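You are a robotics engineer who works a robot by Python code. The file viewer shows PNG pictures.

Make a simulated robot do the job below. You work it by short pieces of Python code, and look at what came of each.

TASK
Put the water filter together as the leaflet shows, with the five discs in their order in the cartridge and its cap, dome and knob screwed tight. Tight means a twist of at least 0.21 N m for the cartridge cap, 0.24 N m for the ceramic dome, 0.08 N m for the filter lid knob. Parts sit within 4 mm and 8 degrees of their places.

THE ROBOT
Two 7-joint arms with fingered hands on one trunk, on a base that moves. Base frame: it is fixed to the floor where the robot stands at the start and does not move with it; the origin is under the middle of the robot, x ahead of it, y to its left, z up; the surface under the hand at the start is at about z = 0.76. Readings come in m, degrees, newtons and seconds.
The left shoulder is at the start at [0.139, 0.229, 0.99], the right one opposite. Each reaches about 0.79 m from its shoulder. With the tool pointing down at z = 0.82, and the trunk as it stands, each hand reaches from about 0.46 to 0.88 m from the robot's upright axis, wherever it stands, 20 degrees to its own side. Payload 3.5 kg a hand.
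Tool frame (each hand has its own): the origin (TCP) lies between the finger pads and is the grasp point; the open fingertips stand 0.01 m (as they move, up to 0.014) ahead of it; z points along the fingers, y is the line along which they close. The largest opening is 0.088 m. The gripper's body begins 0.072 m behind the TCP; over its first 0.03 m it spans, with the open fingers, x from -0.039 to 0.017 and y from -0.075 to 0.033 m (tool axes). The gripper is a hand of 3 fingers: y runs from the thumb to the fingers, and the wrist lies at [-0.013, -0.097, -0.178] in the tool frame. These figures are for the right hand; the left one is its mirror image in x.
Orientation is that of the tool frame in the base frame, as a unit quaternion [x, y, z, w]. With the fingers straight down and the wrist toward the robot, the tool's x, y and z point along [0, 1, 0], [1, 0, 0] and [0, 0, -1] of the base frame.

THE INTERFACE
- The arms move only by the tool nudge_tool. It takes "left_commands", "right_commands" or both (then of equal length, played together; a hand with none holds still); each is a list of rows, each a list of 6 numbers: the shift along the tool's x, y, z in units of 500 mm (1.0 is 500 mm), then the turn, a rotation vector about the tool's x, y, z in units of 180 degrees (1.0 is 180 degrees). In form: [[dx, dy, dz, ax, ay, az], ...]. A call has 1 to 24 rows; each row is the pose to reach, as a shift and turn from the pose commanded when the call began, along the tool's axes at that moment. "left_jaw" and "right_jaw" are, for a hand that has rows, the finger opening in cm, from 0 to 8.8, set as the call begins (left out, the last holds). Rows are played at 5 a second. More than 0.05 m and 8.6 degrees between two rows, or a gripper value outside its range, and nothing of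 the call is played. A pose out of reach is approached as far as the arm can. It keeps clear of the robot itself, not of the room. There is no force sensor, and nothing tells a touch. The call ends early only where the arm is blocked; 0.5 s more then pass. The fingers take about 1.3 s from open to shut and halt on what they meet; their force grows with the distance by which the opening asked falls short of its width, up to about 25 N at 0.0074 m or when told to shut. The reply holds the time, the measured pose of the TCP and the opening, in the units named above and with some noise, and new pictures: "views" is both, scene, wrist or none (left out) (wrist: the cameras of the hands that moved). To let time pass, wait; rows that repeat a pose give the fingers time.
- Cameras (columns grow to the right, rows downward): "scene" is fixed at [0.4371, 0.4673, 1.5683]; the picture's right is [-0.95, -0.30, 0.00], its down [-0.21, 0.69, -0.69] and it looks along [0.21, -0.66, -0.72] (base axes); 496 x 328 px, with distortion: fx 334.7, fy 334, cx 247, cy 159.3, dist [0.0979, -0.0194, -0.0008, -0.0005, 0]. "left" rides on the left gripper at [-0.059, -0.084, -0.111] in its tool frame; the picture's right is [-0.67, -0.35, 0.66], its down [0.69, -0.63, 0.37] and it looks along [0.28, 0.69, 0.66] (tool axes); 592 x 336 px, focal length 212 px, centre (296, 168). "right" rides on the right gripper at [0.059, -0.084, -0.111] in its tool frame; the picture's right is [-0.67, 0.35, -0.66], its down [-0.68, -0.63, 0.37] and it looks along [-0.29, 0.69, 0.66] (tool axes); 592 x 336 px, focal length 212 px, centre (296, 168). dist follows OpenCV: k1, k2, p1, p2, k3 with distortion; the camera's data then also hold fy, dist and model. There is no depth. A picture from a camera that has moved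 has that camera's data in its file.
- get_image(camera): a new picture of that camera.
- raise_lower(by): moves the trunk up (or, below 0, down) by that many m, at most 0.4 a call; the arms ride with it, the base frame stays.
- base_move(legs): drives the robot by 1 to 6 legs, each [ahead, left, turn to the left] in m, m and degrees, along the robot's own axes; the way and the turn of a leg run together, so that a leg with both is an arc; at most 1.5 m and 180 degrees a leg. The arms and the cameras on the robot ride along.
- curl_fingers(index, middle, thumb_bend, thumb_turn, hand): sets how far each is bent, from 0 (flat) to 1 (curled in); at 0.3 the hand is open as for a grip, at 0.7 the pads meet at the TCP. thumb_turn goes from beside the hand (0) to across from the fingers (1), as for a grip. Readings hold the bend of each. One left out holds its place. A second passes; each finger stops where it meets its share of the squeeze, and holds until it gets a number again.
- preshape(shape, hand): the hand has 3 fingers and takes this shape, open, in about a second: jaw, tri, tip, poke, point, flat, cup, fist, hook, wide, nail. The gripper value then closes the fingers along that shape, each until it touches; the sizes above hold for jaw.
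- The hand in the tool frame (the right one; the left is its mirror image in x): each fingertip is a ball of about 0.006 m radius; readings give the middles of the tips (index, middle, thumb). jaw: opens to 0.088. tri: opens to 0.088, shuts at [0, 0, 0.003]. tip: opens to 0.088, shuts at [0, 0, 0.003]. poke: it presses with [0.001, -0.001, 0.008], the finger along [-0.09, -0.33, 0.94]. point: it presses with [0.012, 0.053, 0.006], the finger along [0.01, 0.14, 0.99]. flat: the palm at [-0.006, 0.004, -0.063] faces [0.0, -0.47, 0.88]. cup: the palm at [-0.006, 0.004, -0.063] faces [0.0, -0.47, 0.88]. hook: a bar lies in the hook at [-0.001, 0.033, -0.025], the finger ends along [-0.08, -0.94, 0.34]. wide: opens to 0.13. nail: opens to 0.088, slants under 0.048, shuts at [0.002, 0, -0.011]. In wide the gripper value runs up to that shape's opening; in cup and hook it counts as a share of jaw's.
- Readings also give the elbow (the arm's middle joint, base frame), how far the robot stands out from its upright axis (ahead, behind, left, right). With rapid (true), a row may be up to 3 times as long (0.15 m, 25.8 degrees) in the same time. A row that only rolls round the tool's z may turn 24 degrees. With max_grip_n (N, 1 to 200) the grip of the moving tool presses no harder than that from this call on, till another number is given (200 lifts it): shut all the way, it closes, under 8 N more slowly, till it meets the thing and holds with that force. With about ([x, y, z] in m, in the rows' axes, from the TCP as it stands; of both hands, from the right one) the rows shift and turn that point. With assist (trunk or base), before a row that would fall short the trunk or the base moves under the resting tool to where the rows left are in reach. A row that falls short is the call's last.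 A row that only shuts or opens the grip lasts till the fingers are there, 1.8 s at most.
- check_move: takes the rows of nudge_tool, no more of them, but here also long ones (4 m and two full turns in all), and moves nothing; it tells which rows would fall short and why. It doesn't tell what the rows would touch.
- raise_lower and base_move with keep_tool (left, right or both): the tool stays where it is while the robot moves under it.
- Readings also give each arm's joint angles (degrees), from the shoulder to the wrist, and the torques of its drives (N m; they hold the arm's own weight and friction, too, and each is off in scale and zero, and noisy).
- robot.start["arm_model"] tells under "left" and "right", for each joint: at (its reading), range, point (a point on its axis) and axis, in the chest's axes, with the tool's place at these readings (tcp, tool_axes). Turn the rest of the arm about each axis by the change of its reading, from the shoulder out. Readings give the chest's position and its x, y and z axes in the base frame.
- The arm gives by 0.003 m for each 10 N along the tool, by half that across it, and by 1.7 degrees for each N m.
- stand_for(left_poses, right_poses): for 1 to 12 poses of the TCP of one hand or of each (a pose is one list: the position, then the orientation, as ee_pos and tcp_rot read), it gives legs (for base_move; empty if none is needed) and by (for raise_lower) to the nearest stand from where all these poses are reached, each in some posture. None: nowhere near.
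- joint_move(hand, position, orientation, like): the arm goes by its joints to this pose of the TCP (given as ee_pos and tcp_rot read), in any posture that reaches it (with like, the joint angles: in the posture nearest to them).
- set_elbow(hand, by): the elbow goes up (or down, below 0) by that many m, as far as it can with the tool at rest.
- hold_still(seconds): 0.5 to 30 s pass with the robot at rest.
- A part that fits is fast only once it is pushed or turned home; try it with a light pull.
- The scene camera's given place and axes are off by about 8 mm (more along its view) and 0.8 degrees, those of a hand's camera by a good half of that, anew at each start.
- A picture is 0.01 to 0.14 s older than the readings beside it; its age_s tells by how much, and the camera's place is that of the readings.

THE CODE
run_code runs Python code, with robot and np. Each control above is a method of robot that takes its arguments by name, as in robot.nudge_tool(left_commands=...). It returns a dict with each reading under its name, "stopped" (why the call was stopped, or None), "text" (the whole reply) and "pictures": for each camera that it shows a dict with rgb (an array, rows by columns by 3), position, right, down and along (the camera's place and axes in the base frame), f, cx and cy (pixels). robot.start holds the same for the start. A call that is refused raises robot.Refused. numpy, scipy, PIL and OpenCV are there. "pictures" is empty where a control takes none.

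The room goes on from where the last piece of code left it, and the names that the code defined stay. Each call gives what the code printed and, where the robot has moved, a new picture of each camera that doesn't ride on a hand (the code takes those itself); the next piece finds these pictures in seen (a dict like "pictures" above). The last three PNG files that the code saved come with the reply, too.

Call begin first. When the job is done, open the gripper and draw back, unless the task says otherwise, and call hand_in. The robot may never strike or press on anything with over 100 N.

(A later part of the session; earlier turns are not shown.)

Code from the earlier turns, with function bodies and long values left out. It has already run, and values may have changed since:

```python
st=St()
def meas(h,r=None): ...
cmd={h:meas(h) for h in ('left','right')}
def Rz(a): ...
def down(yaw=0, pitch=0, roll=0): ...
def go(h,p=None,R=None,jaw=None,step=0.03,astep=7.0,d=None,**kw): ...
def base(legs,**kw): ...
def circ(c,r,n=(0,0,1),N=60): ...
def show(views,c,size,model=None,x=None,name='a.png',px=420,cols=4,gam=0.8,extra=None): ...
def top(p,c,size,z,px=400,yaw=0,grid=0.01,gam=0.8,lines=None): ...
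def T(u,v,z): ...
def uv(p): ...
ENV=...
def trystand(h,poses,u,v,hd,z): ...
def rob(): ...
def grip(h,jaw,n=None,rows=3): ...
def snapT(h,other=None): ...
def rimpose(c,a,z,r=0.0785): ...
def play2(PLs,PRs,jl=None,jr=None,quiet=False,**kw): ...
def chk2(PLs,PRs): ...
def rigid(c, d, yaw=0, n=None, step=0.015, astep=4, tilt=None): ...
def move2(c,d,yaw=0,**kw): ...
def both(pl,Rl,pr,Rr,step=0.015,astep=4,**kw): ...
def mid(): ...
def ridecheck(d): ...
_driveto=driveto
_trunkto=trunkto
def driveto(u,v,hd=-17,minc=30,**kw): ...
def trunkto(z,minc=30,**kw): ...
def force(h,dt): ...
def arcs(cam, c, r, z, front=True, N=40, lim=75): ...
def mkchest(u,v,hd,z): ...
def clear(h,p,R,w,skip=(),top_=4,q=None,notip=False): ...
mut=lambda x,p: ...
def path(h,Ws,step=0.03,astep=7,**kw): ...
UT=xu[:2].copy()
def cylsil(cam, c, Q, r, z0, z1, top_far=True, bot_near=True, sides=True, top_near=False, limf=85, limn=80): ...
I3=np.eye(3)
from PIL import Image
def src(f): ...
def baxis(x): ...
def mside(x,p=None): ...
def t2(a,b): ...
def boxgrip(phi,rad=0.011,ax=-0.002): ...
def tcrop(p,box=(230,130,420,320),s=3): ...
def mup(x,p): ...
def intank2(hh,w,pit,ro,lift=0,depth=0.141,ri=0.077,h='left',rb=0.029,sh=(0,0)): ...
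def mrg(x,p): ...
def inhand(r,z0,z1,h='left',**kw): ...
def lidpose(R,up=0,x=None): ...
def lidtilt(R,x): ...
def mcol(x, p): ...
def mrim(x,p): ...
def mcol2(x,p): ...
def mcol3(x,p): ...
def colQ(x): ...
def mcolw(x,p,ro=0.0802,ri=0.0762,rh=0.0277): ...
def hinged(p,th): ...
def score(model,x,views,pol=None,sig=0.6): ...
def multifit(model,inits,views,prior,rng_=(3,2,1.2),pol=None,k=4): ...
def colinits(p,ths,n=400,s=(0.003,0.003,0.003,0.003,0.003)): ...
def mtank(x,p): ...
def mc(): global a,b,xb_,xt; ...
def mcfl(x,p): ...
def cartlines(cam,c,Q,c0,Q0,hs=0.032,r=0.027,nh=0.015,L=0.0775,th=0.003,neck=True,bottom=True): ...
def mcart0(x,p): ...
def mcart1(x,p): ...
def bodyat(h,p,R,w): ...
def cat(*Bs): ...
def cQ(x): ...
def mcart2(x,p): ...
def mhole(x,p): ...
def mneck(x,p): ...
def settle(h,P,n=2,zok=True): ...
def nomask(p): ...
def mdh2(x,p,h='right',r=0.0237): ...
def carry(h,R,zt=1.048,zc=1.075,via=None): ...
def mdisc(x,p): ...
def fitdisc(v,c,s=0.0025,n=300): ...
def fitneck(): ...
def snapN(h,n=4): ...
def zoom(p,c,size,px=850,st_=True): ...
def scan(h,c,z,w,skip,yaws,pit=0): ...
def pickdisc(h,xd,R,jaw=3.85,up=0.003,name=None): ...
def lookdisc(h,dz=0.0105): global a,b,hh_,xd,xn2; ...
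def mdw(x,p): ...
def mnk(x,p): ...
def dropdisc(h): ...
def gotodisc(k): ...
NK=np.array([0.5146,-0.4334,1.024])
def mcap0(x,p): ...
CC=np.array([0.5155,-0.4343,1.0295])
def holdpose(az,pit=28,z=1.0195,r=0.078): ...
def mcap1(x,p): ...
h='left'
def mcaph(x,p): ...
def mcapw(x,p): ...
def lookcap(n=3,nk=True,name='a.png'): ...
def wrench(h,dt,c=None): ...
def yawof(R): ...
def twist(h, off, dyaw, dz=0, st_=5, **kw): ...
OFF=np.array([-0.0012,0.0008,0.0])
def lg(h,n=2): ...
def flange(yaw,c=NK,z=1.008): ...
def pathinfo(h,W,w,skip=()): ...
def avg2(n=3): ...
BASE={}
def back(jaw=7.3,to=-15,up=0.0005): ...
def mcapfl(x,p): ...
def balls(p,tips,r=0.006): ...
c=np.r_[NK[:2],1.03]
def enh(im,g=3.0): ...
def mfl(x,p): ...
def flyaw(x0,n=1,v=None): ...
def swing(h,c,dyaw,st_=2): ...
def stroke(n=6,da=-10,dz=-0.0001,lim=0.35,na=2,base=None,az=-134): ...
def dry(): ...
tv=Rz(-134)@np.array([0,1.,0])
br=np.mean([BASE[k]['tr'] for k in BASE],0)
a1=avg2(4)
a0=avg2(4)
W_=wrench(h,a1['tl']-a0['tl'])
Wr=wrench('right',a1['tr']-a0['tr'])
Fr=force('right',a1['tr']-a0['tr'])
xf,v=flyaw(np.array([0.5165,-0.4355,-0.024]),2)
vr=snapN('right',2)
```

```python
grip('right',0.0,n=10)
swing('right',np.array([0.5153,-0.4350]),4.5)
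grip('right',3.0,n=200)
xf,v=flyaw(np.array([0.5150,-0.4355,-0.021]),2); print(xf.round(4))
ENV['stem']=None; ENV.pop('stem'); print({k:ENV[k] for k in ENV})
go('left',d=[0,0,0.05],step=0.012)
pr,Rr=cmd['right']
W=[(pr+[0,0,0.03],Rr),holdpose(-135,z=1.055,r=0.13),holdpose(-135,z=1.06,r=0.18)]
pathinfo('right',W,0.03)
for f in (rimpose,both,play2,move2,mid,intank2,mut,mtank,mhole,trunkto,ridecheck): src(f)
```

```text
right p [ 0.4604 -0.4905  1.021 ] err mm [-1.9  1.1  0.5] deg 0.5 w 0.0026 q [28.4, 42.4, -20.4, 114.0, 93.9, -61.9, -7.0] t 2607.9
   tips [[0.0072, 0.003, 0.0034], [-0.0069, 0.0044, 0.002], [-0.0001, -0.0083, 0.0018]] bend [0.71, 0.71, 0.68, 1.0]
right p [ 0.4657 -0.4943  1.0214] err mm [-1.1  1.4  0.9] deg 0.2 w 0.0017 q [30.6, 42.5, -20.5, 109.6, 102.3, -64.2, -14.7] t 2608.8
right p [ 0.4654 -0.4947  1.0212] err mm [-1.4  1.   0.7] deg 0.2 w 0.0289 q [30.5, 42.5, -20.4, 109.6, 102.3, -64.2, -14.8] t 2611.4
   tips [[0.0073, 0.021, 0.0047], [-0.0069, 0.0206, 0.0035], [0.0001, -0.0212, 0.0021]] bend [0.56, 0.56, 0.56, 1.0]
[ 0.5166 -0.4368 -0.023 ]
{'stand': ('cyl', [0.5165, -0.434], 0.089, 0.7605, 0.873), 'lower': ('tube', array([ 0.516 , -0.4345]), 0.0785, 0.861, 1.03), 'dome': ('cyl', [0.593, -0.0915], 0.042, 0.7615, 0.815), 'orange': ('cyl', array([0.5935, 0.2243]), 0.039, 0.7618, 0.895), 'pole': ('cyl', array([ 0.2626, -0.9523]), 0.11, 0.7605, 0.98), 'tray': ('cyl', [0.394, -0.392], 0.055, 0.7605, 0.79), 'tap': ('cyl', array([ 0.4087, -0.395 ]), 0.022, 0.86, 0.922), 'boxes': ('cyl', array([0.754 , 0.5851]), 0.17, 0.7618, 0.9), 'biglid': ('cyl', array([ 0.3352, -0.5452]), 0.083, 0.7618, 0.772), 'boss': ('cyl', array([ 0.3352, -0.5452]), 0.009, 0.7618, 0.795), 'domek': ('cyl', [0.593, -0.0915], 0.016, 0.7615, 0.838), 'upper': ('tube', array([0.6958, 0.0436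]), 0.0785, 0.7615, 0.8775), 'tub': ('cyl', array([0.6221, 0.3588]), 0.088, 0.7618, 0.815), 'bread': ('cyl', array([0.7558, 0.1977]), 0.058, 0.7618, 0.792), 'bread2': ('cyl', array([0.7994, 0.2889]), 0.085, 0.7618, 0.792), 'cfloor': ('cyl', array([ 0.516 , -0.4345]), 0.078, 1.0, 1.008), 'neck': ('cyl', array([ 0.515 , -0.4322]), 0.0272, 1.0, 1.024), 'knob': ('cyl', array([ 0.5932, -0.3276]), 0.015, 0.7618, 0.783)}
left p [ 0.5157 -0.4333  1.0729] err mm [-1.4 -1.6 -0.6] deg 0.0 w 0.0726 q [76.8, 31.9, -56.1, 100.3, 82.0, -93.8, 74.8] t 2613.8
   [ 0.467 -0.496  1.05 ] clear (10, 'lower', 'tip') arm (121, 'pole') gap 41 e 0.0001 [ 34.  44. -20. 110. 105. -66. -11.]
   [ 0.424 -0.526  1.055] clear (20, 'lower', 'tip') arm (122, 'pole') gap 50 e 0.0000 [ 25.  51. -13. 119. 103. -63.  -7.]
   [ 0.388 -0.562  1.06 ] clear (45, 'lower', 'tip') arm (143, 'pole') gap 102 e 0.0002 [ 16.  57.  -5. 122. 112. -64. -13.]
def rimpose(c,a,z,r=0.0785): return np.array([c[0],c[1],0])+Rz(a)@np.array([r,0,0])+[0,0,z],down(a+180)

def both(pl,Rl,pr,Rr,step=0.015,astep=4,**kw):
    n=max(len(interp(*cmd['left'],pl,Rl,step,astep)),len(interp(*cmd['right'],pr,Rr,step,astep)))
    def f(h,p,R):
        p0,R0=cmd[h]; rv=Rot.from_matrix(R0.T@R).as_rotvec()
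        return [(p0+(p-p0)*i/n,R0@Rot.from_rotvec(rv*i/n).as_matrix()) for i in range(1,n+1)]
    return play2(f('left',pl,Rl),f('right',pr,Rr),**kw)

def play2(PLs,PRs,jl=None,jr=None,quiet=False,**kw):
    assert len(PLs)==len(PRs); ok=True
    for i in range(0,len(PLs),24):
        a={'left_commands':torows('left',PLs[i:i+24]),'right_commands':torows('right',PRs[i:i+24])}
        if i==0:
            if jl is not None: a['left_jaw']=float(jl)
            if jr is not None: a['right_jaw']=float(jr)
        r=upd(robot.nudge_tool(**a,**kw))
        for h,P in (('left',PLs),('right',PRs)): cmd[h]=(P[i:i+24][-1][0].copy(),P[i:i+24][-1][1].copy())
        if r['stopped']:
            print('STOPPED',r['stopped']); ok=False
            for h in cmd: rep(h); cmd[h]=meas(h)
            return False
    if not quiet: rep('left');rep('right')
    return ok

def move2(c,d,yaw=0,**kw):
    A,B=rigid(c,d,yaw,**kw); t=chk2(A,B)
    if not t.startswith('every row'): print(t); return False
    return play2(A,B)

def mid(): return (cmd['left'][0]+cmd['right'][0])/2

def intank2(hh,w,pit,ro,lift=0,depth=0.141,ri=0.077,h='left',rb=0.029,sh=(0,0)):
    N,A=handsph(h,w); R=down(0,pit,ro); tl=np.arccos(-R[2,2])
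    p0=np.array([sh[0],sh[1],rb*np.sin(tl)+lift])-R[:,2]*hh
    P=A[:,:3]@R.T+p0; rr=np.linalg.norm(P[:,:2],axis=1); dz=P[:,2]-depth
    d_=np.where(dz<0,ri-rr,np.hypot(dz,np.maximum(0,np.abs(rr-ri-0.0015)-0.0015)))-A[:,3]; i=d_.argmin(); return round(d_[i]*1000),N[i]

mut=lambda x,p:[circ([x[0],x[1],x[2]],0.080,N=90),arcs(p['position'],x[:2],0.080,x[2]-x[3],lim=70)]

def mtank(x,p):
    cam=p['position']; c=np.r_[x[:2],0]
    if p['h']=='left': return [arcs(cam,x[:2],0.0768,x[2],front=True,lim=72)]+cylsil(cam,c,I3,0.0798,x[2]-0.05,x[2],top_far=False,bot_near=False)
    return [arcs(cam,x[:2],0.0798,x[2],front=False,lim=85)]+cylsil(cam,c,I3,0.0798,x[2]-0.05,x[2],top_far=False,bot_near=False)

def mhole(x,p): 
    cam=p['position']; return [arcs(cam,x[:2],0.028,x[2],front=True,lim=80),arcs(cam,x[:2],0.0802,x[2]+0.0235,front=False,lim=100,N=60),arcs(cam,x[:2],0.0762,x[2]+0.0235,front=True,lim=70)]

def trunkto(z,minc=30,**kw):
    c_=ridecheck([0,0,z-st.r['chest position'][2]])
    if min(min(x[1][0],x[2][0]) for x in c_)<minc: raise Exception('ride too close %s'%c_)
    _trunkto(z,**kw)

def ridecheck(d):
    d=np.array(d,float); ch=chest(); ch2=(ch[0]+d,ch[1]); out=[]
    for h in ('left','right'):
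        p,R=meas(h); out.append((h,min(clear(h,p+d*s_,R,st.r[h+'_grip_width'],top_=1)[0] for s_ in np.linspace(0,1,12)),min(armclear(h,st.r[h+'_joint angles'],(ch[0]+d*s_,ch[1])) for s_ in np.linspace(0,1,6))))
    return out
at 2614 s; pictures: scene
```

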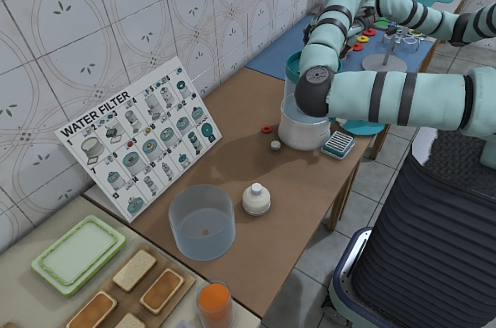

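```python
print(path('right',W,step=0.02,astep=6))
ENV['neck']=('cyl',np.array([0.5155,-0.435]),0.0325,1.0,1.030); ENV['stem']=('cyl',np.array([0.5155,-0.435]),0.007,1.0,1.052)
go('left',np.r_[0.53,-0.41,1.11],down(-45),step=0.02)
vl=snapN('left',3); vr=snapN('right',3)
xco=multifit(mcolw,[np.r_[CC[:2],1.0295,0,0]+[a,b,0,0,0] for a in (-0.002,0,0.002) for b in (-0.002,0,0.002)],[vl,vr],prior=[0.005,0.005,0.003,0.003,0.003])
show([vl,vr],np.r_[CC[:2],1.0],0.24,mcolw,xco,px=800)
```

```text
right p [ 0.3851 -0.5607  1.0589] err mm [-3.1  0.9 -1.1] deg 0.4 w 0.0289 q [15.7, 57.0, -5.0, 123.1, 111.7, -63.2, -12.3] t 2615.9
True
left p [ 0.5293 -0.4128  1.1093] err mm [-0.7 -2.8 -0.7] deg 0.1 w 0.0727 q [80.3, 36.2, -54.7, 101.7, 87.7, -98.2, 80.0] t 2616.9
best [ 0.5179 -0.4371  1.0305 -0.0001  0.    ] [0.0732 0.0635 0.0596 0.0598]
at 2620 s; pictures: scene, a.png
```

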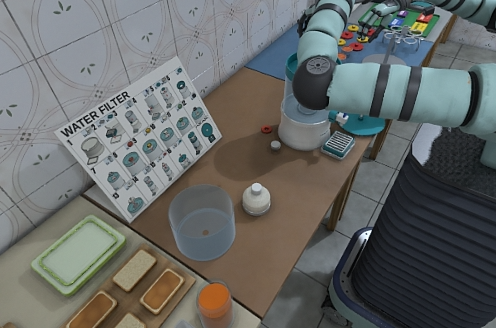

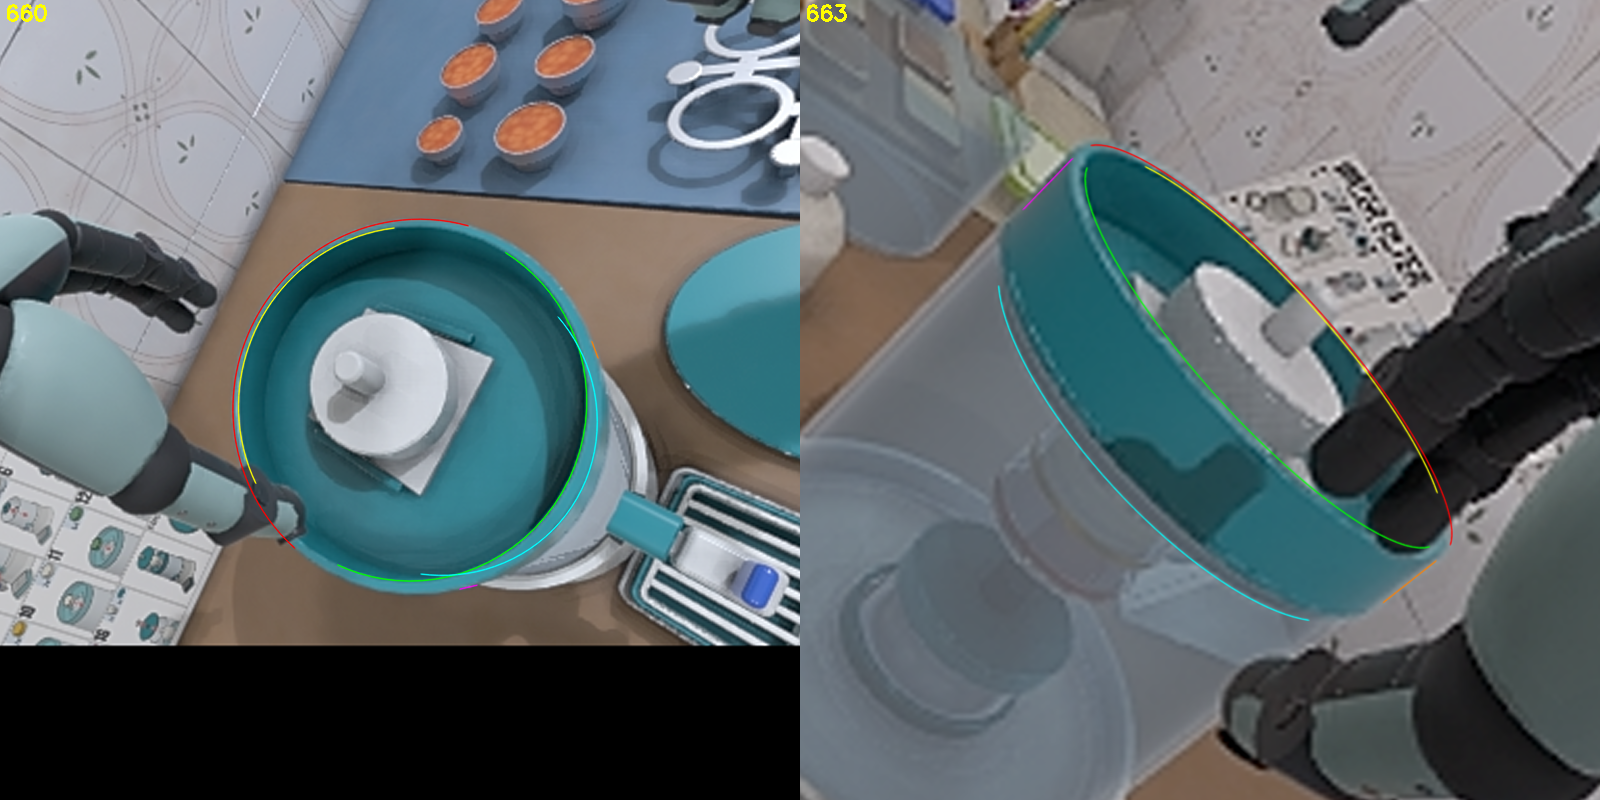

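```python
xf,_=flyaw(np.array([0.5165,-0.4365,-0.022]),v=vl); print(xf.round(4))
a=top(vl,xco[:2],0.16,1.009,700,yaw=-20); b=top(vl,[0.41,-0.395],0.16,0.905,700,yaw=-20)
Image.fromarray(np.hstack([a,b])).save('a.png')
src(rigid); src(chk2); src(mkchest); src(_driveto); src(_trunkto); print(uv(np.r_[UT[:2],0]),uv(xco[:3]),rob())
```

```text
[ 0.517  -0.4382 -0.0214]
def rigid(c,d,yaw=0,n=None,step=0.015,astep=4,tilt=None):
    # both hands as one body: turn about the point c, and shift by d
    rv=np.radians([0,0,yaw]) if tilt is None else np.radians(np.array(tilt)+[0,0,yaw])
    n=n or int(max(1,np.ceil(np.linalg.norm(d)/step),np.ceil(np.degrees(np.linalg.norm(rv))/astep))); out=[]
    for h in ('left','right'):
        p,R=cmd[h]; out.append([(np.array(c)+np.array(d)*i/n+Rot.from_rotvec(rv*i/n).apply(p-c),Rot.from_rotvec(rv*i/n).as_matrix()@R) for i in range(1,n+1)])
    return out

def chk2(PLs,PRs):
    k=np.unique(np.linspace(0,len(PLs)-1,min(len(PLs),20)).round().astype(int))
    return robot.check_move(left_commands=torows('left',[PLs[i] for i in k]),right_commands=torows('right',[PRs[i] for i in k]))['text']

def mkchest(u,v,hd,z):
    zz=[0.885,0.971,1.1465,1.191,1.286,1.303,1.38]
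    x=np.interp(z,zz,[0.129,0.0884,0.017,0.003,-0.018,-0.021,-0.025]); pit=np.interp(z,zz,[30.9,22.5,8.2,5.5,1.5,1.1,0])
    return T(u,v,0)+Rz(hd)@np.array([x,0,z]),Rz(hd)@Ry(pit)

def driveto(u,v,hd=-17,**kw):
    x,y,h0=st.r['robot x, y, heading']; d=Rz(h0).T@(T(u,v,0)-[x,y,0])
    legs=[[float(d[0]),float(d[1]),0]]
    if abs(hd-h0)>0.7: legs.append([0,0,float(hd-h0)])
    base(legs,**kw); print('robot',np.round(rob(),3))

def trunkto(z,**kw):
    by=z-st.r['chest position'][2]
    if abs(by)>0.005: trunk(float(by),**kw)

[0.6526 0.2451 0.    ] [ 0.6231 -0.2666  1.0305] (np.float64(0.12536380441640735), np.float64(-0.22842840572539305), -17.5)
at 2620 s; pictures: a.png
```

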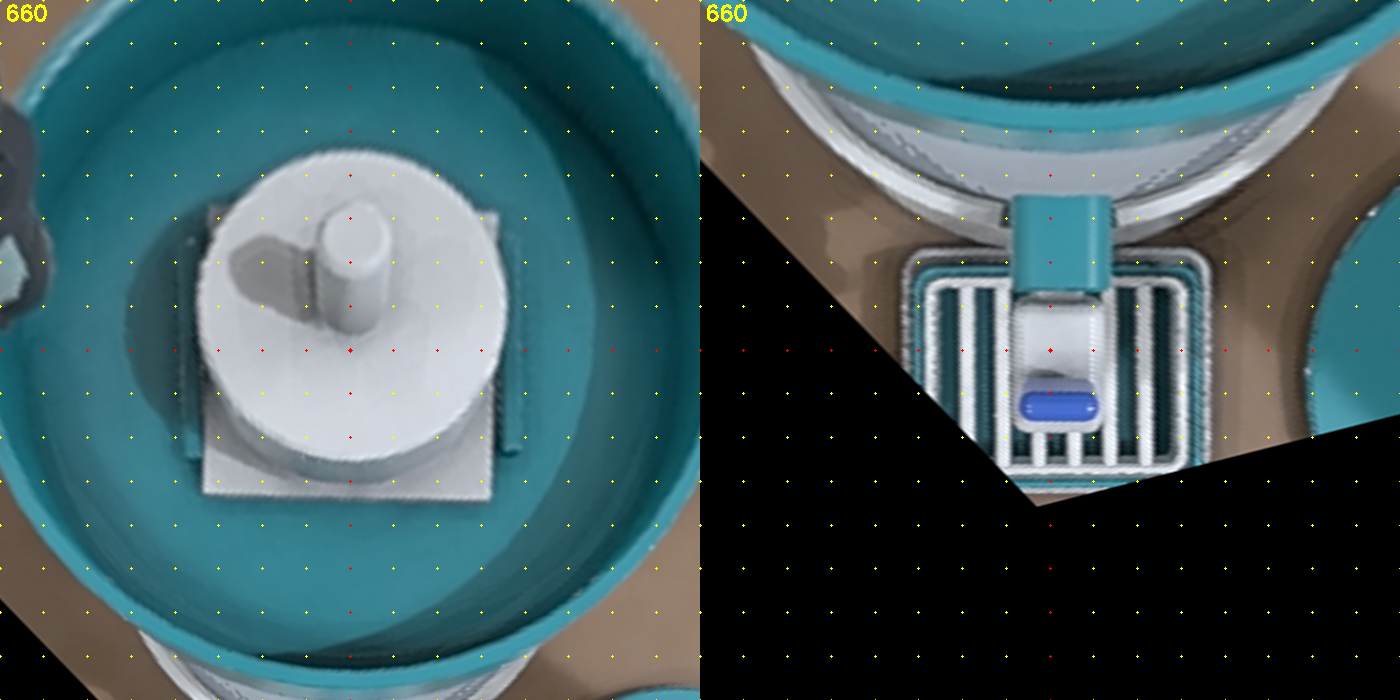

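```python
CC=np.array([0.5170,-0.4365,1.0]); 
for k in ('lower','cfloor','neck','stem'):
    e=list(ENV[k]); e[1]=CC[:2].copy(); ENV[k]=tuple(e)
for al in (73,85):
  print('az',al)
  for (u,v,z) in ((0.12,0.15,1.2),(0.12,0.24,1.2),(0.12,0.2,1.28)):
    trystand('left',[rimpose(UT,al,zz) for zz in (0.866,0.95,1.05)],u,v,-17,z)
    trystand('right',[rimpose(UT,al-180,zz) for zz in (0.866,0.95,1.05)],u,v,-17,z)
  for (u,v,z) in ((0.12,-0.22,1.3),(0.12,-0.26,1.37),(0.07,-0.26,1.37)):
    trystand('left',[rimpose(CC,al,zz) for zz in (1.125,1.18)],u,v,-17,z)
    trystand('right',[rimpose(CC,al-180,zz) for zz in (1.125,1.18)],u,v,-17,z)
print(clear('left',*rimpose(UT,73,0.866),0.03,skip=('upper',)),clear('right',*rimpose(UT,-107,0.866),0.03,skip=('upper',)))
```

```text
az 73
(0.12, 0.15, -17, 1.2)  | ok  [ 53  41 -44  69 119 -85 -43] (123, 'orange') | ok  [ 59  47 -43  76 126 -91 -32] (169, 'boxes') | ok  [ 69  52 -43  79 136 -99 -22] (215, 'boxes')
(0.12, 0.15, -17, 1.2)  | ok  [ 63  19 -50  59 105 -77 -32] (103, 'lower') | ok  [ 69  24 -49  68 111 -84 -20] (94, 'lower') | ok  [ 78  28 -47  71 120 -92 -11] (116, 'lower')
(0.12, 0.24, -17, 1.2)  | ok  [ 57  32 -47  68 112 -81 -36] (116, 'boxes') | ok  [ 63  37 -47  76 118 -87 -25] (147, 'boxes') | ok  [ 73  42 -46  78 128 -95 -15] (199, 'boxes')
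(0.12, 0.24, -17, 1.2)  | ok  [ 58  31 -48  67 112 -80 -35] (129, 'lower') | ok  [ 64  36 -47  75 118 -86 -25] (120, 'lower') | ok  [ 74  41 -46  78 127 -94 -15] (137, 'lower')
(0.12, 0.2, -17, 1.28)  | ok  [ 53  25 -47  45 114 -78 -57] (141, 'orange') | ok  [ 55  33 -47  62 117 -83 -42] (206, 'orange') | ok  [ 62  40 -46  71 125 -91 -29] (252, 'boxes')
(0.12, 0.2, -17, 1.28)  | ok  [ 57  14 -49  38 109 -73 -55] (172, 'lower') | ok  [ 60  23 -50  57 111 -79 -37] (165, 'lower') | ok  [ 67  29 -49  67 118 -87 -24] (177, 'lower')
(0.12, -0.22, -17, 1.3)  | ok  [ 68  33 -47  78 120 -91 -13] (251, 'lower') | ok  [ 74  35 -46  78 126 -95  -8] (297, 'lower')
(0.12, -0.22, -17, 1.3)  | ok  [ 63  45 -43  82 128 -95 -19] (240, 'pole') | ok  [ 69  47 -43  81 134 -99 -14] (268, 'pole')
(0.12, -0.26, -17, 1.37)  | ok  [ 59  35 -47  77 117 -87 -23] (255, 'lower') | ok  [ 64  38 -47  79 122 -91 -18] (302, 'lower')
(0.12, -0.26, -17, 1.37)  | ok  [ 58  37 -47  77 118 -87 -24] (255, 'lower') | ok  [ 64  39 -46  79 124 -91 -19] (291, 'pole')
(0.07, -0.26, -17, 1.37)  | ok  [ 65  28 -46  56 120 -90 -33] (254, 'lower') | ok  [ 70  30 -45  59 124 -95 -27] (302, 'lower')
(0.07, -0.26, -17, 1.37)  | ok  [ 64  29 -45  57 121 -91 -34] (254, 'lower') | ok  [ 69  32 -45  60 125 -96 -27] (302, 'lower')
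az 85
(0.12, 0.15, -17, 1.2)  | ok  [ 48  46 -44  81 110 -74 -29] (120, 'orange') | ok  [ 55  52 -43  88 117 -81 -19] (163, 'boxes') | ok  [ 65  57 -42  91 127 -89 -10] (210, 'boxes')
(0.12, 0.15, -17, 1.2)  | ok  [ 70  11 -47  39 115 -87 -50] (134, 'lower') | ok  [ 74  18 -47  51 120 -93 -36] (121, 'lower') | ok  [  82   22  -45   55  128 -102  -25] (141, 'lower')
(0.12, 0.24, -17, 1.2)  | ok  [ 53  37 -49  81 101 -72 -19] (104, 'boxes') | ok  [ 60  42 -47  88 108 -78  -9] (139, 'boxes') | ok  [ 70  46 -46  90 118 -87   0] (194, 'boxes')
(0.12, 0.24, -17, 1.2)  | ok  [ 64  25 -47  51 120 -91 -50] (148, 'lower') | ok  [ 68  30 -46  61 126 -97 -38] (137, 'lower') | ok  [  77   35  -45   64  136 -105  -27] (155, 'lower')
(0.12, 0.2, -17, 1.28)  | ok  [ 47  31 -49  62 105 -66 -41] (131, 'orange') | ok  [ 51  39 -49  76 108 -72 -27] (202, 'orange') | ok  [ 59  45 -48  84 115 -80 -15] (247, 'boxes')
(0.12, 0.2, -17, 1.28)  | NO(0.017) [ 64   6 -44  19 113 -83 -71] (170, 'upper') | ok  [ 66  13 -44  34 117 -92 -55] (198, 'lower') | ok  [  71   21  -43   49  123 -100  -38] (201, 'lower')
(0.12, -0.22, -17, 1.3)  | ok  [ 65  37 -47  90 110 -85   4] (253, 'lower') | ok  [ 72  39 -46  89 116 -89   8] (300, 'lower')
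(0.12, -0.22, -17, 1.3)  | ok  [  68   40  -45   69  136 -105  -31] (246, 'lower') | ok  [  73   42  -45   68  143 -110  -26] (285, 'pole')
(0.12, -0.26, -17, 1.37)  | ok  [ 56  39 -48  88 106 -79  -7] (258, 'lower') | ok  [ 61  42 -47  90 112 -83  -2] (305, 'lower')
(0.12, -0.26, -17, 1.37)  | ok  [ 63  31 -47  63 127 -97 -38] (252, 'lower') | ok  [  68   34  -47   66  132 -101  -32] (299, 'lower')
(0.07, -0.26, -17, 1.37)  | ok  [ 60  33 -47  72 110 -81 -16] (257, 'lower') | ok  [ 65  36 -46  74 115 -86 -11] (304, 'lower')
(0.07, -0.26, -17, 1.37)  | ok  [  72   20  -44   33  128 -103  -51] (252, 'lower') | ok  [  76   23  -43   38  132 -108  -42] (299, 'lower')
[(66, 'bread', 'tip'), (93, 'orange', 'cam'), (95, 'table', 'tip'), (103, 'bread2', 'tip')] [(58, 'dome', 'tip'), (66, 'domek', 'tip'), (95, 'table', 'tip'), (170, 'bread', 'finger')]
at 2620 s; pictures: none, as the robot has not moved
```

```python
grip('left',3.2)
WL=[(np.r_[0.54,-0.37,1.15],down(-75)),rimpose(CC,73,1.15)]
pathinfo('left',WL,0.032); print(path('left',WL))
WR=[(np.r_[0.42,-0.56,1.13],down(55,10)),rimpose(CC,-107,1.15)]
pathinfo('right',WR,0.032); print(path('right',WR,jaw=3.2))
print(ridecheck(T(0,0.47,0)))
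```

```text
left p [ 0.5293 -0.413   1.1091] err mm [-0.7 -3.  -0.9] deg 0.3 w 0.0295 q [80.3, 36.1, -54.7, 101.6, 87.7, -98.2, 80.0] t 2621.7
   tips [[-0.0072, 0.0218, 0.0026], [0.008, 0.0223, 0.0036], [-0.0006, -0.0224, 0.0036]] bend [0.56, 0.55, 0.57, 1.0]
   [ 0.54 -0.37  1.15] clear (60, 'stem', 'tip') arm (224, 'lower') gap 175 e 0.0000 [ 77.  42. -43.  96. 107. -93.  36.]
   [ 0.54  -0.361  1.15 ] clear (99, 'stem', 'tip') arm (260, 'lower') gap 196 e 0.0000 [  76.   37.  -38.   83.  129. -104.    1.]
left p [ 0.5382 -0.365   1.1495] err mm [-1.8 -3.6 -0.5] deg 0.4 w 0.0301 q [75.8, 37.7, -38.0, 84.5, 128.5, -103.7, 1.8] t 2624.2
True
   [ 0.42 -0.56  1.13] clear (82, 'lower', 'tip') arm (151, 'pole') gap 149 e 0.0000 [ 50.  64. -23. 110. 128. -85.   0.]
   [ 0.494 -0.512  1.15 ] clear (101, 'stem', 'tip') arm (165, 'pole') gap 68 e 0.0000 [  74.   46.  -39.   84.  137. -106.   -6.]
right p [ 0.4936 -0.5102  1.1496] err mm [-0.4  1.4 -0.4] deg 0.2 w 0.0313 q [74.1, 47.6, -39.3, 86.1, 136.7, -103.9, -5.4] t 2626.6
True
[('left', (100, 'stem', 'tip'), (247, 'boxes')), ('right', (89, 'stem', 'tip'), (156, 'lower'))]
at 2627 s; pictures: scene
```

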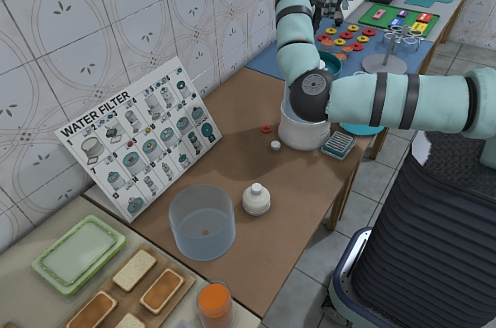

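```python
driveto(0.115,0.235)
print(rob(),st.r['chest position'])
A=rimpose(UT,73,0.95); B=rimpose(UT,-107,0.95)
pathinfo('left',[A],0.032); pathinfo('right',[B],0.032)
```

```text
None [0.177, 0.192, -17.6] [0.565, 0.26, 0.413, 0.458]
robot [  0.113   0.235 -17.6  ]
(np.float64(0.1131598116691641), np.float64(0.2352646744052309), -17.6) [0.1716, 0.1932, 1.2287]
   [0.719 0.119 0.95 ] clear (66, 'upper', 'tip') arm (152, 'boxes') gap 67 e 0.0002 [ 56.  30. -36.  70. 111. -94. -28.]
   [ 0.673 -0.031  0.95 ] clear (66, 'upper', 'tip') arm (143, 'lower') gap 62 e 0.0002 [ 61.  28. -42.  66. 113. -90. -29.]
at 2631 s; pictures: scene
```

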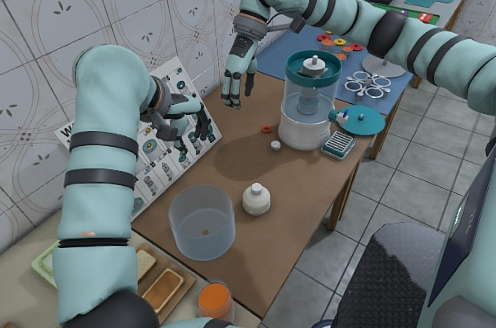

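```python
A=rimpose(UT,73,0.925); B=rimpose(UT,-107,0.925)
print(chk2([A],[B])[:100])
both(*A,*B,step=0.03)
vl=snapN('left',2); vr=snapN('right',2)
def mutk(x,p):
    cam=p['position']; c=np.r_[x[:2],0]
    return [arcs(cam,x[:2],0.0798,x[2],front=False,lim=85),arcs(cam,x[:2],0.0768,x[2],front=True,lim=72)]+cylsil(cam,c,I3,0.0798,x[2]-0.09,x[2],top_far=False,bot_near=False)+[arcs(cam,x[:2],0.0798,x[2]-0.108,lim=70)]
xu=multifit(mutk,[np.array([UT[0]+a,UT[1]+b,0.8775]) for a in (-0.003,0,0.003) for b in (-0.003,0,0.003)],[vl,vr],prior=[0.01,0.01,0.003])
show([vl,vr],xu-[0,0,0.04],0.22,mutk,xu,px=800)
```

```text
every row is in reach
left fingertips at the last pose, as now bent (base frame): [[0.706, 0.1, 0.92
left p [0.718  0.1198 0.9263] err mm [-0.7  1.1  1.3] deg 0.2 w 0.0301 q [54.6, 30.0, -37.0, 69.3, 109.7, -91.4, -30.0] t 2633.1
right p [ 0.6732 -0.0297  0.9251] err mm [0.4 1.7 0.1] deg 0.3 w 0.0313 q [58.6, 27.4, -42.5, 65.8, 110.3, -87.2, -31.6] t 2633.1
best [0.6978 0.0416 0.8774] [0.0672 0.0672 0.0672 0.0672]
at 2635 s; pictures: scene, a.png
```

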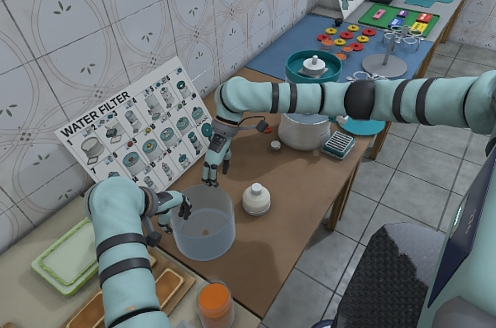

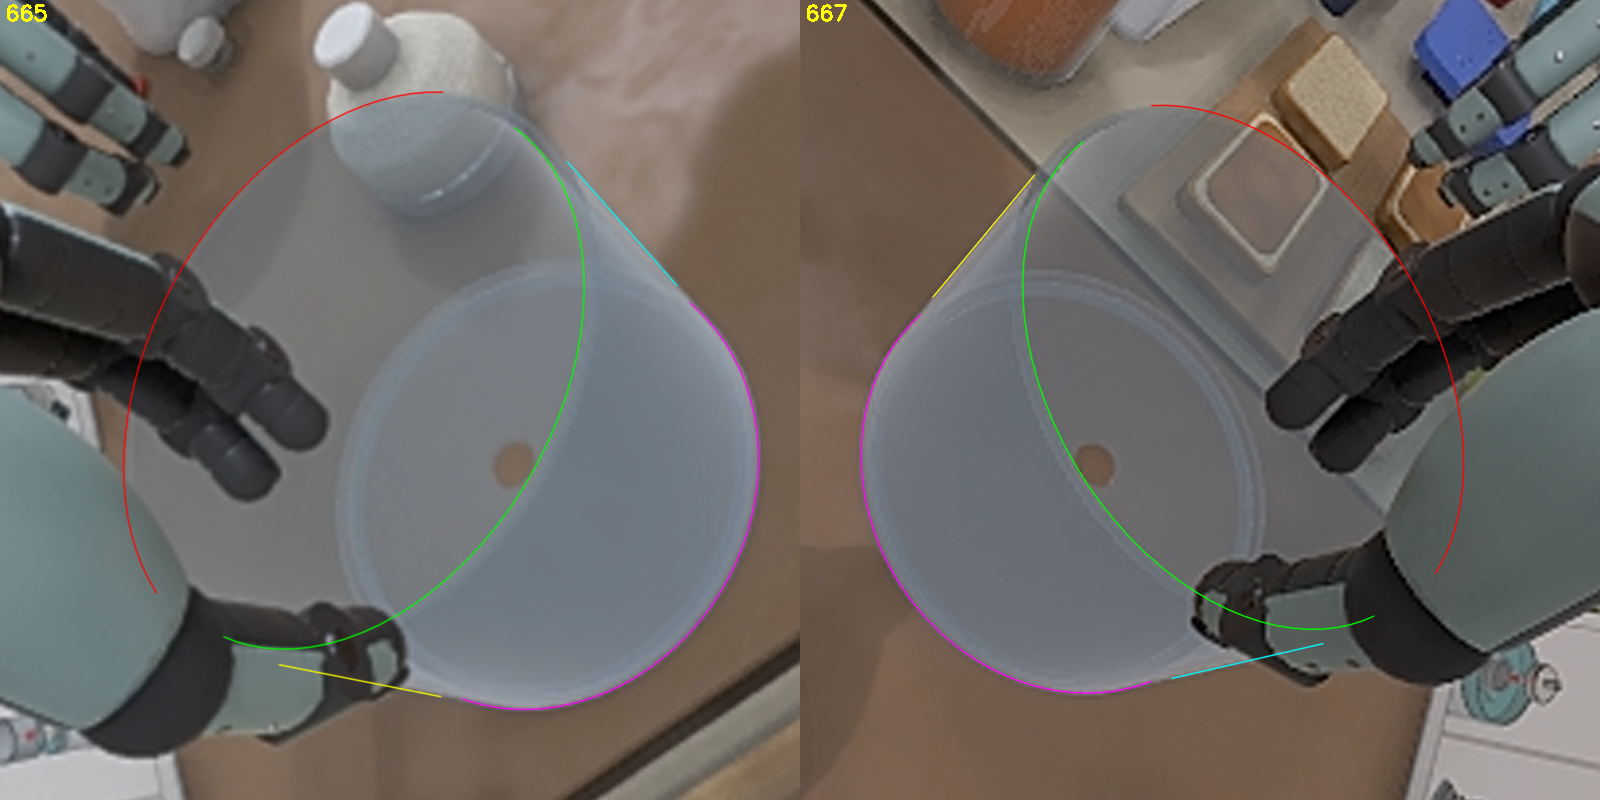

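```python
UT=xu.copy()
A=rimpose(UT,73,0.89,0.0783); B=rimpose(UT,-107,0.89,0.0783); both(*A,*B,step=0.015,quiet=True)
A=rimpose(UT,73,0.865,0.0783); B=rimpose(UT,-107,0.865,0.0783); both(*A,*B,step=0.008)
a=avg2(2); el=A[0]-a['p']; er=B[0]-a['pr']; print(el*1000,er*1000)
both(A[0]+el*0.8,A[1],B[0]+er*0.8,B[1])
play2([cmd['left']]*3,[cmd['right']]*3,1.3,1.3)
play2([cmd['left']]*4,[cmd['right']]*4,0,0,max_grip_n=12)
print(st.r['left_fingertips'],st.r['right_fingertips'])
move2(mid(),[0,0,0.012],step=0.004)
vl=snapN('left',2); vr=snapN('right',2)
def mutq(x,p):
    cam=p['position']; Q=colQ(x); c=np.array(x[:3]); cl=Q.T@(cam-c)
    L=[arcs(cl,[0,0],0.0798,0,front=False,lim=85),arcs(cl,[0,0],0.0768,0,front=True,lim=72),arcs(cl,[0,0],0.0798,-0.108,lim=70)]
    return [c+l@Q.T for l in L]+cylsil(cam,c,Q,0.0798,-0.10,0,top_far=False,bot_near=False)+2*[c+circ([0,0,-0.1065],0.0078,N=24)@Q.T]
xq=multifit(mutq,[np.r_[xu+[0,0,0.012+z],0,0] for z in (-0.002,0,0.002)],[vl,vr],prior=[0.01,0.01,0.005,0.005,0.005])
show([vl,vr],xq[:3]-[0,0,0.04],0.22,mutq,xq,px=800)
```

```text
left p [0.7199 0.117  0.8646] err mm [-0.8  0.5 -0.4] deg 0.4 w 0.0301 q [52.0, 25.1, -36.9, 59.9, 105.1, -86.3, -40.2] t 2637.6
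right p [ 0.6757 -0.0334  0.8647] err mm [ 0.8 -0.1 -0.3] deg 0.3 w 0.0313 q [55.6, 22.7, -42.1, 56.5, 106.6, -82.7, -41.8] t 2637.6
[ 0.8042 -0.8231  0.2   ] [-0.8812  0.1696  0.2   ]
left p [0.7203 0.1166 0.8651] err mm [-1.   0.8 -0.1] deg 0.4 w 0.0301 q [52.1, 25.0, -36.9, 59.8, 105.1, -86.4, -40.2] t 2639.0
right p [ 0.6758 -0.0335  0.8648] err mm [ 1.6 -0.4 -0.4] deg 0.4 w 0.0313 q [55.6, 22.7, -42.1, 56.5, 106.6, -82.7, -41.8] t 2639.0
left p [0.7202 0.1167 0.8651] err mm [-1.1  0.9 -0.1] deg 0.4 w 0.0126 q [52.1, 25.0, -36.9, 59.9, 105.1, -86.4, -40.2] t 2640.6
right p [ 0.6758 -0.0335  0.8648] err mm [ 1.6 -0.4 -0.4] deg 0.3 w 0.0128 q [55.6, 22.7, -42.1, 56.5, 106.6, -82.7, -41.8] t 2640.6
left p [0.7204 0.1168 0.864 ] err mm [-0.9  1.  -1.2] deg 0.3 w 0.0 q [52.1, 25.0, -36.9, 59.9, 105.1, -86.3, -40.2] t 2642.1
right p [ 0.6761 -0.033   0.8646] err mm [ 1.9  0.1 -0.6] deg 0.2 w 0.0 q [55.6, 22.7, -42.1, 56.5, 106.5, -82.6, -41.8] t 2642.1
[[-0.0073, 0.0053, 0.0042], [0.0083, 0.006, 0.0042], [0.0007, -0.0051, 0.002]] [[0.0077, 0.0036, 0.0041], [-0.0068, 0.0051, 0.0039], [-0.0001, -0.0062, 0.0023]]
left p [0.7204 0.1167 0.8766] err mm [-0.9  0.9 -0.6] deg 0.3 w 0.0 q [52.5, 25.9, -36.9, 61.8, 105.8, -87.4, -38.1] t 2643.1
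right p [ 0.6744 -0.0335  0.8762] err mm [ 0.2 -0.4 -1. ] deg 0.2 w 0.0 q [56.0, 23.8, -42.1, 58.8, 107.1, -83.5, -39.5] t 2643.1
best [ 0.6973  0.0412  0.889  -0.0005 -0.0001] [0.0535 0.053  0.053 ]
at 2645 s; pictures: scene, a.png
```

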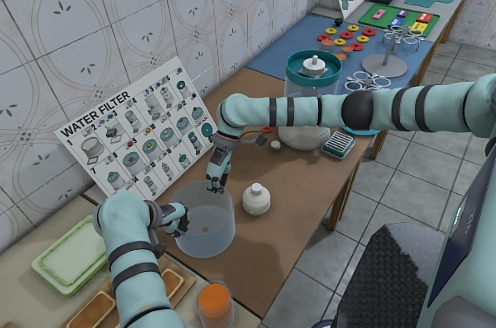

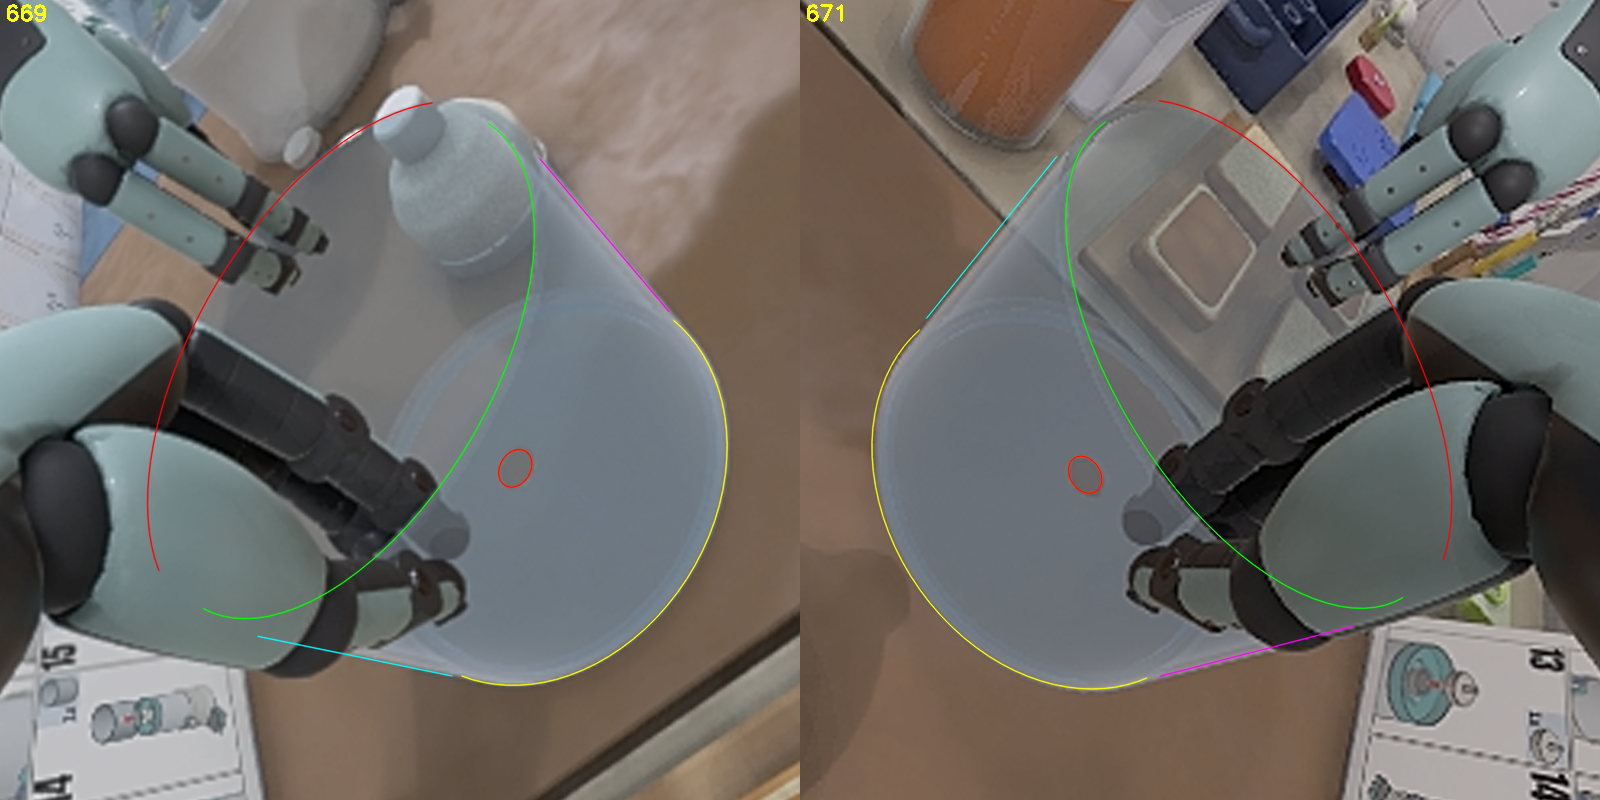

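```python
ENVupper=ENV.pop('upper')
ok=move2(mid(),[0,0,1.185-mid()[2]],step=0.02)
print(st.r['left_fingertips'],st.r['right_fingertips'])
vl=snapT('left'); vr=snapT('right'); m=(meas('left')[0]+meas('right')[0])/2
xq=multifit(mutq,[np.r_[m+[0,0,0.0125+z],0,0] for z in (-0.002,0,0.002)],[vl,vr],prior=[0.01,0.01,0.005,0.005,0.005],k=1); print(xq[:3]-m)
show([vl,vr],xq[:3]-[0,0,0.04],0.22,mutq,xq,px=700)
u0,v0,_=rob(); du=uv(CC)-uv(m); print(u0+du[0],v0+du[1])
```

```text
left p [0.721  0.1155 1.1852] err mm [-0.3 -0.3  0.2] deg 0.4 w 0.0 q [82.0, 39.7, -37.0, 70.1, 137.0, -112.5, -4.1] t 2648.8
right p [ 0.6735 -0.0314  1.1844] err mm [-0.7  1.7 -0.6] deg 0.3 w 0.0 q [85.0, 37.3, -41.4, 68.2, 136.5, -108.3, -6.4] t 2648.8
[[-0.0081, 0.0042, 0.0034], [0.008, 0.0052, 0.0042], [-0.0007, -0.0051, 0.0016]] [[0.0072, 0.0039, 0.0041], [-0.0077, 0.0054, 0.003], [-0.0001, -0.0062, 0.0023]]
best [ 0.6974  0.0416  1.1975 -0.      0.0002] [0.0553]
[-0.0007 -0.0002  0.0127]
0.07978121008058135 -0.27514683992021094
at 2650 s; pictures: scene, a.png
```

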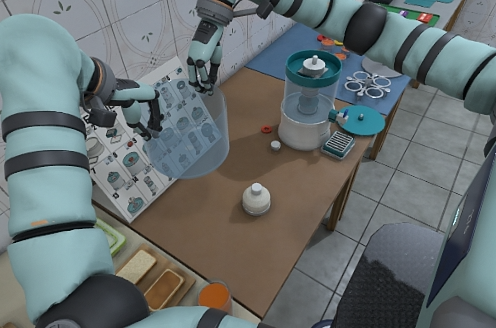

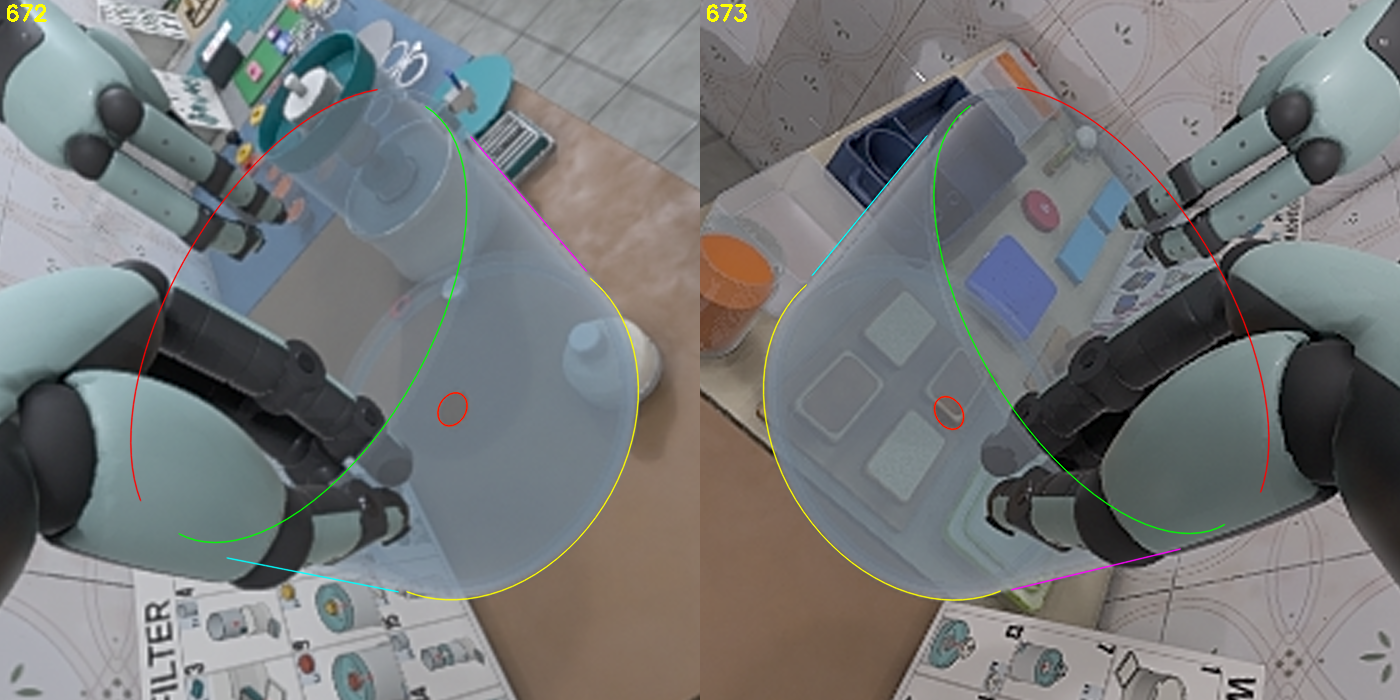

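```python
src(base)
driveto(0.080,-0.275,hd=rob()[2])
print(cmd['left'][0],meas('left')[0],cmd['right'][0],meas('right')[0])
def lookut(xc0,n=1,px=800,size=0.2):
    vl=snapN('left',n); vr=snapN('right',n); m=(vl['T']['left'][0]+vr['T']['right'][0])/2
    xq=multifit(mutq,[np.r_[m+[-0.0005,0,0.0125+z],0,0] for z in (-0.001,0.001)],[vl,vr],prior=[0.003,0.003,0.002,0.004,0.004],k=2)
    xc=multifit(mcolt,[np.array(xc0)+[a,b,0] for a in (-0.003,0,0.003) for b in (-0.003,0,0.003)],[vl,vr],prior=[0.01,0.01,0.002])
    foot=xq[:3]+colQ(xq)@np.array([0,0,-0.115]); print('foot - collar mm',((foot-xc[:3])*1000).round(1),'tilt',(xq[3:]*1000).round(1),'in hand',((xq[:3]-m)*1000).round(1))
    show([vl,vr],(foot+xc[:3])/2,size,lambda x_,p:mutq(xq,p)+mcolt(xc,p),xq,px=px)
    return xq,xc,vl,vr
def mcolt(x,p):
    cam=p['position']; c=np.r_[x[:2],0]
    return [arcs(cam,x[:2],0.0802,x[2],front=False,lim=110,N=60),arcs(cam,x[:2],0.0802,x[2]-0.028,lim=70),arcs(cam,x[:2],0.0762,x[2],front=True,lim=70)]+cylsil(cam,c,I3,0.0802,x[2]-0.028,x[2],top_far=False,bot_near=False)+[circ([x[0],x[1],x[2]-0.001],0.0322,N=40)]
xq,xc,vl,vr=lookut([0.517,-0.4365,1.030])
```

```text
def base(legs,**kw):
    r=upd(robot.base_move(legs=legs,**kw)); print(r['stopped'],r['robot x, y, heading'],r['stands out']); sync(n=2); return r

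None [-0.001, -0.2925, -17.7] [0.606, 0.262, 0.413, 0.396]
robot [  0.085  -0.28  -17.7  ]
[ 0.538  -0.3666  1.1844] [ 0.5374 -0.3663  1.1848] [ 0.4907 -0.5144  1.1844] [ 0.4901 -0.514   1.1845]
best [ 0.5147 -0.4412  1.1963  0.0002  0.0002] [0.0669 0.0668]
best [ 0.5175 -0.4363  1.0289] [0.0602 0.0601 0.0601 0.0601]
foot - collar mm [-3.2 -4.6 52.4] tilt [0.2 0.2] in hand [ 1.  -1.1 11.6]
at 2655 s; pictures: scene, a.png
```

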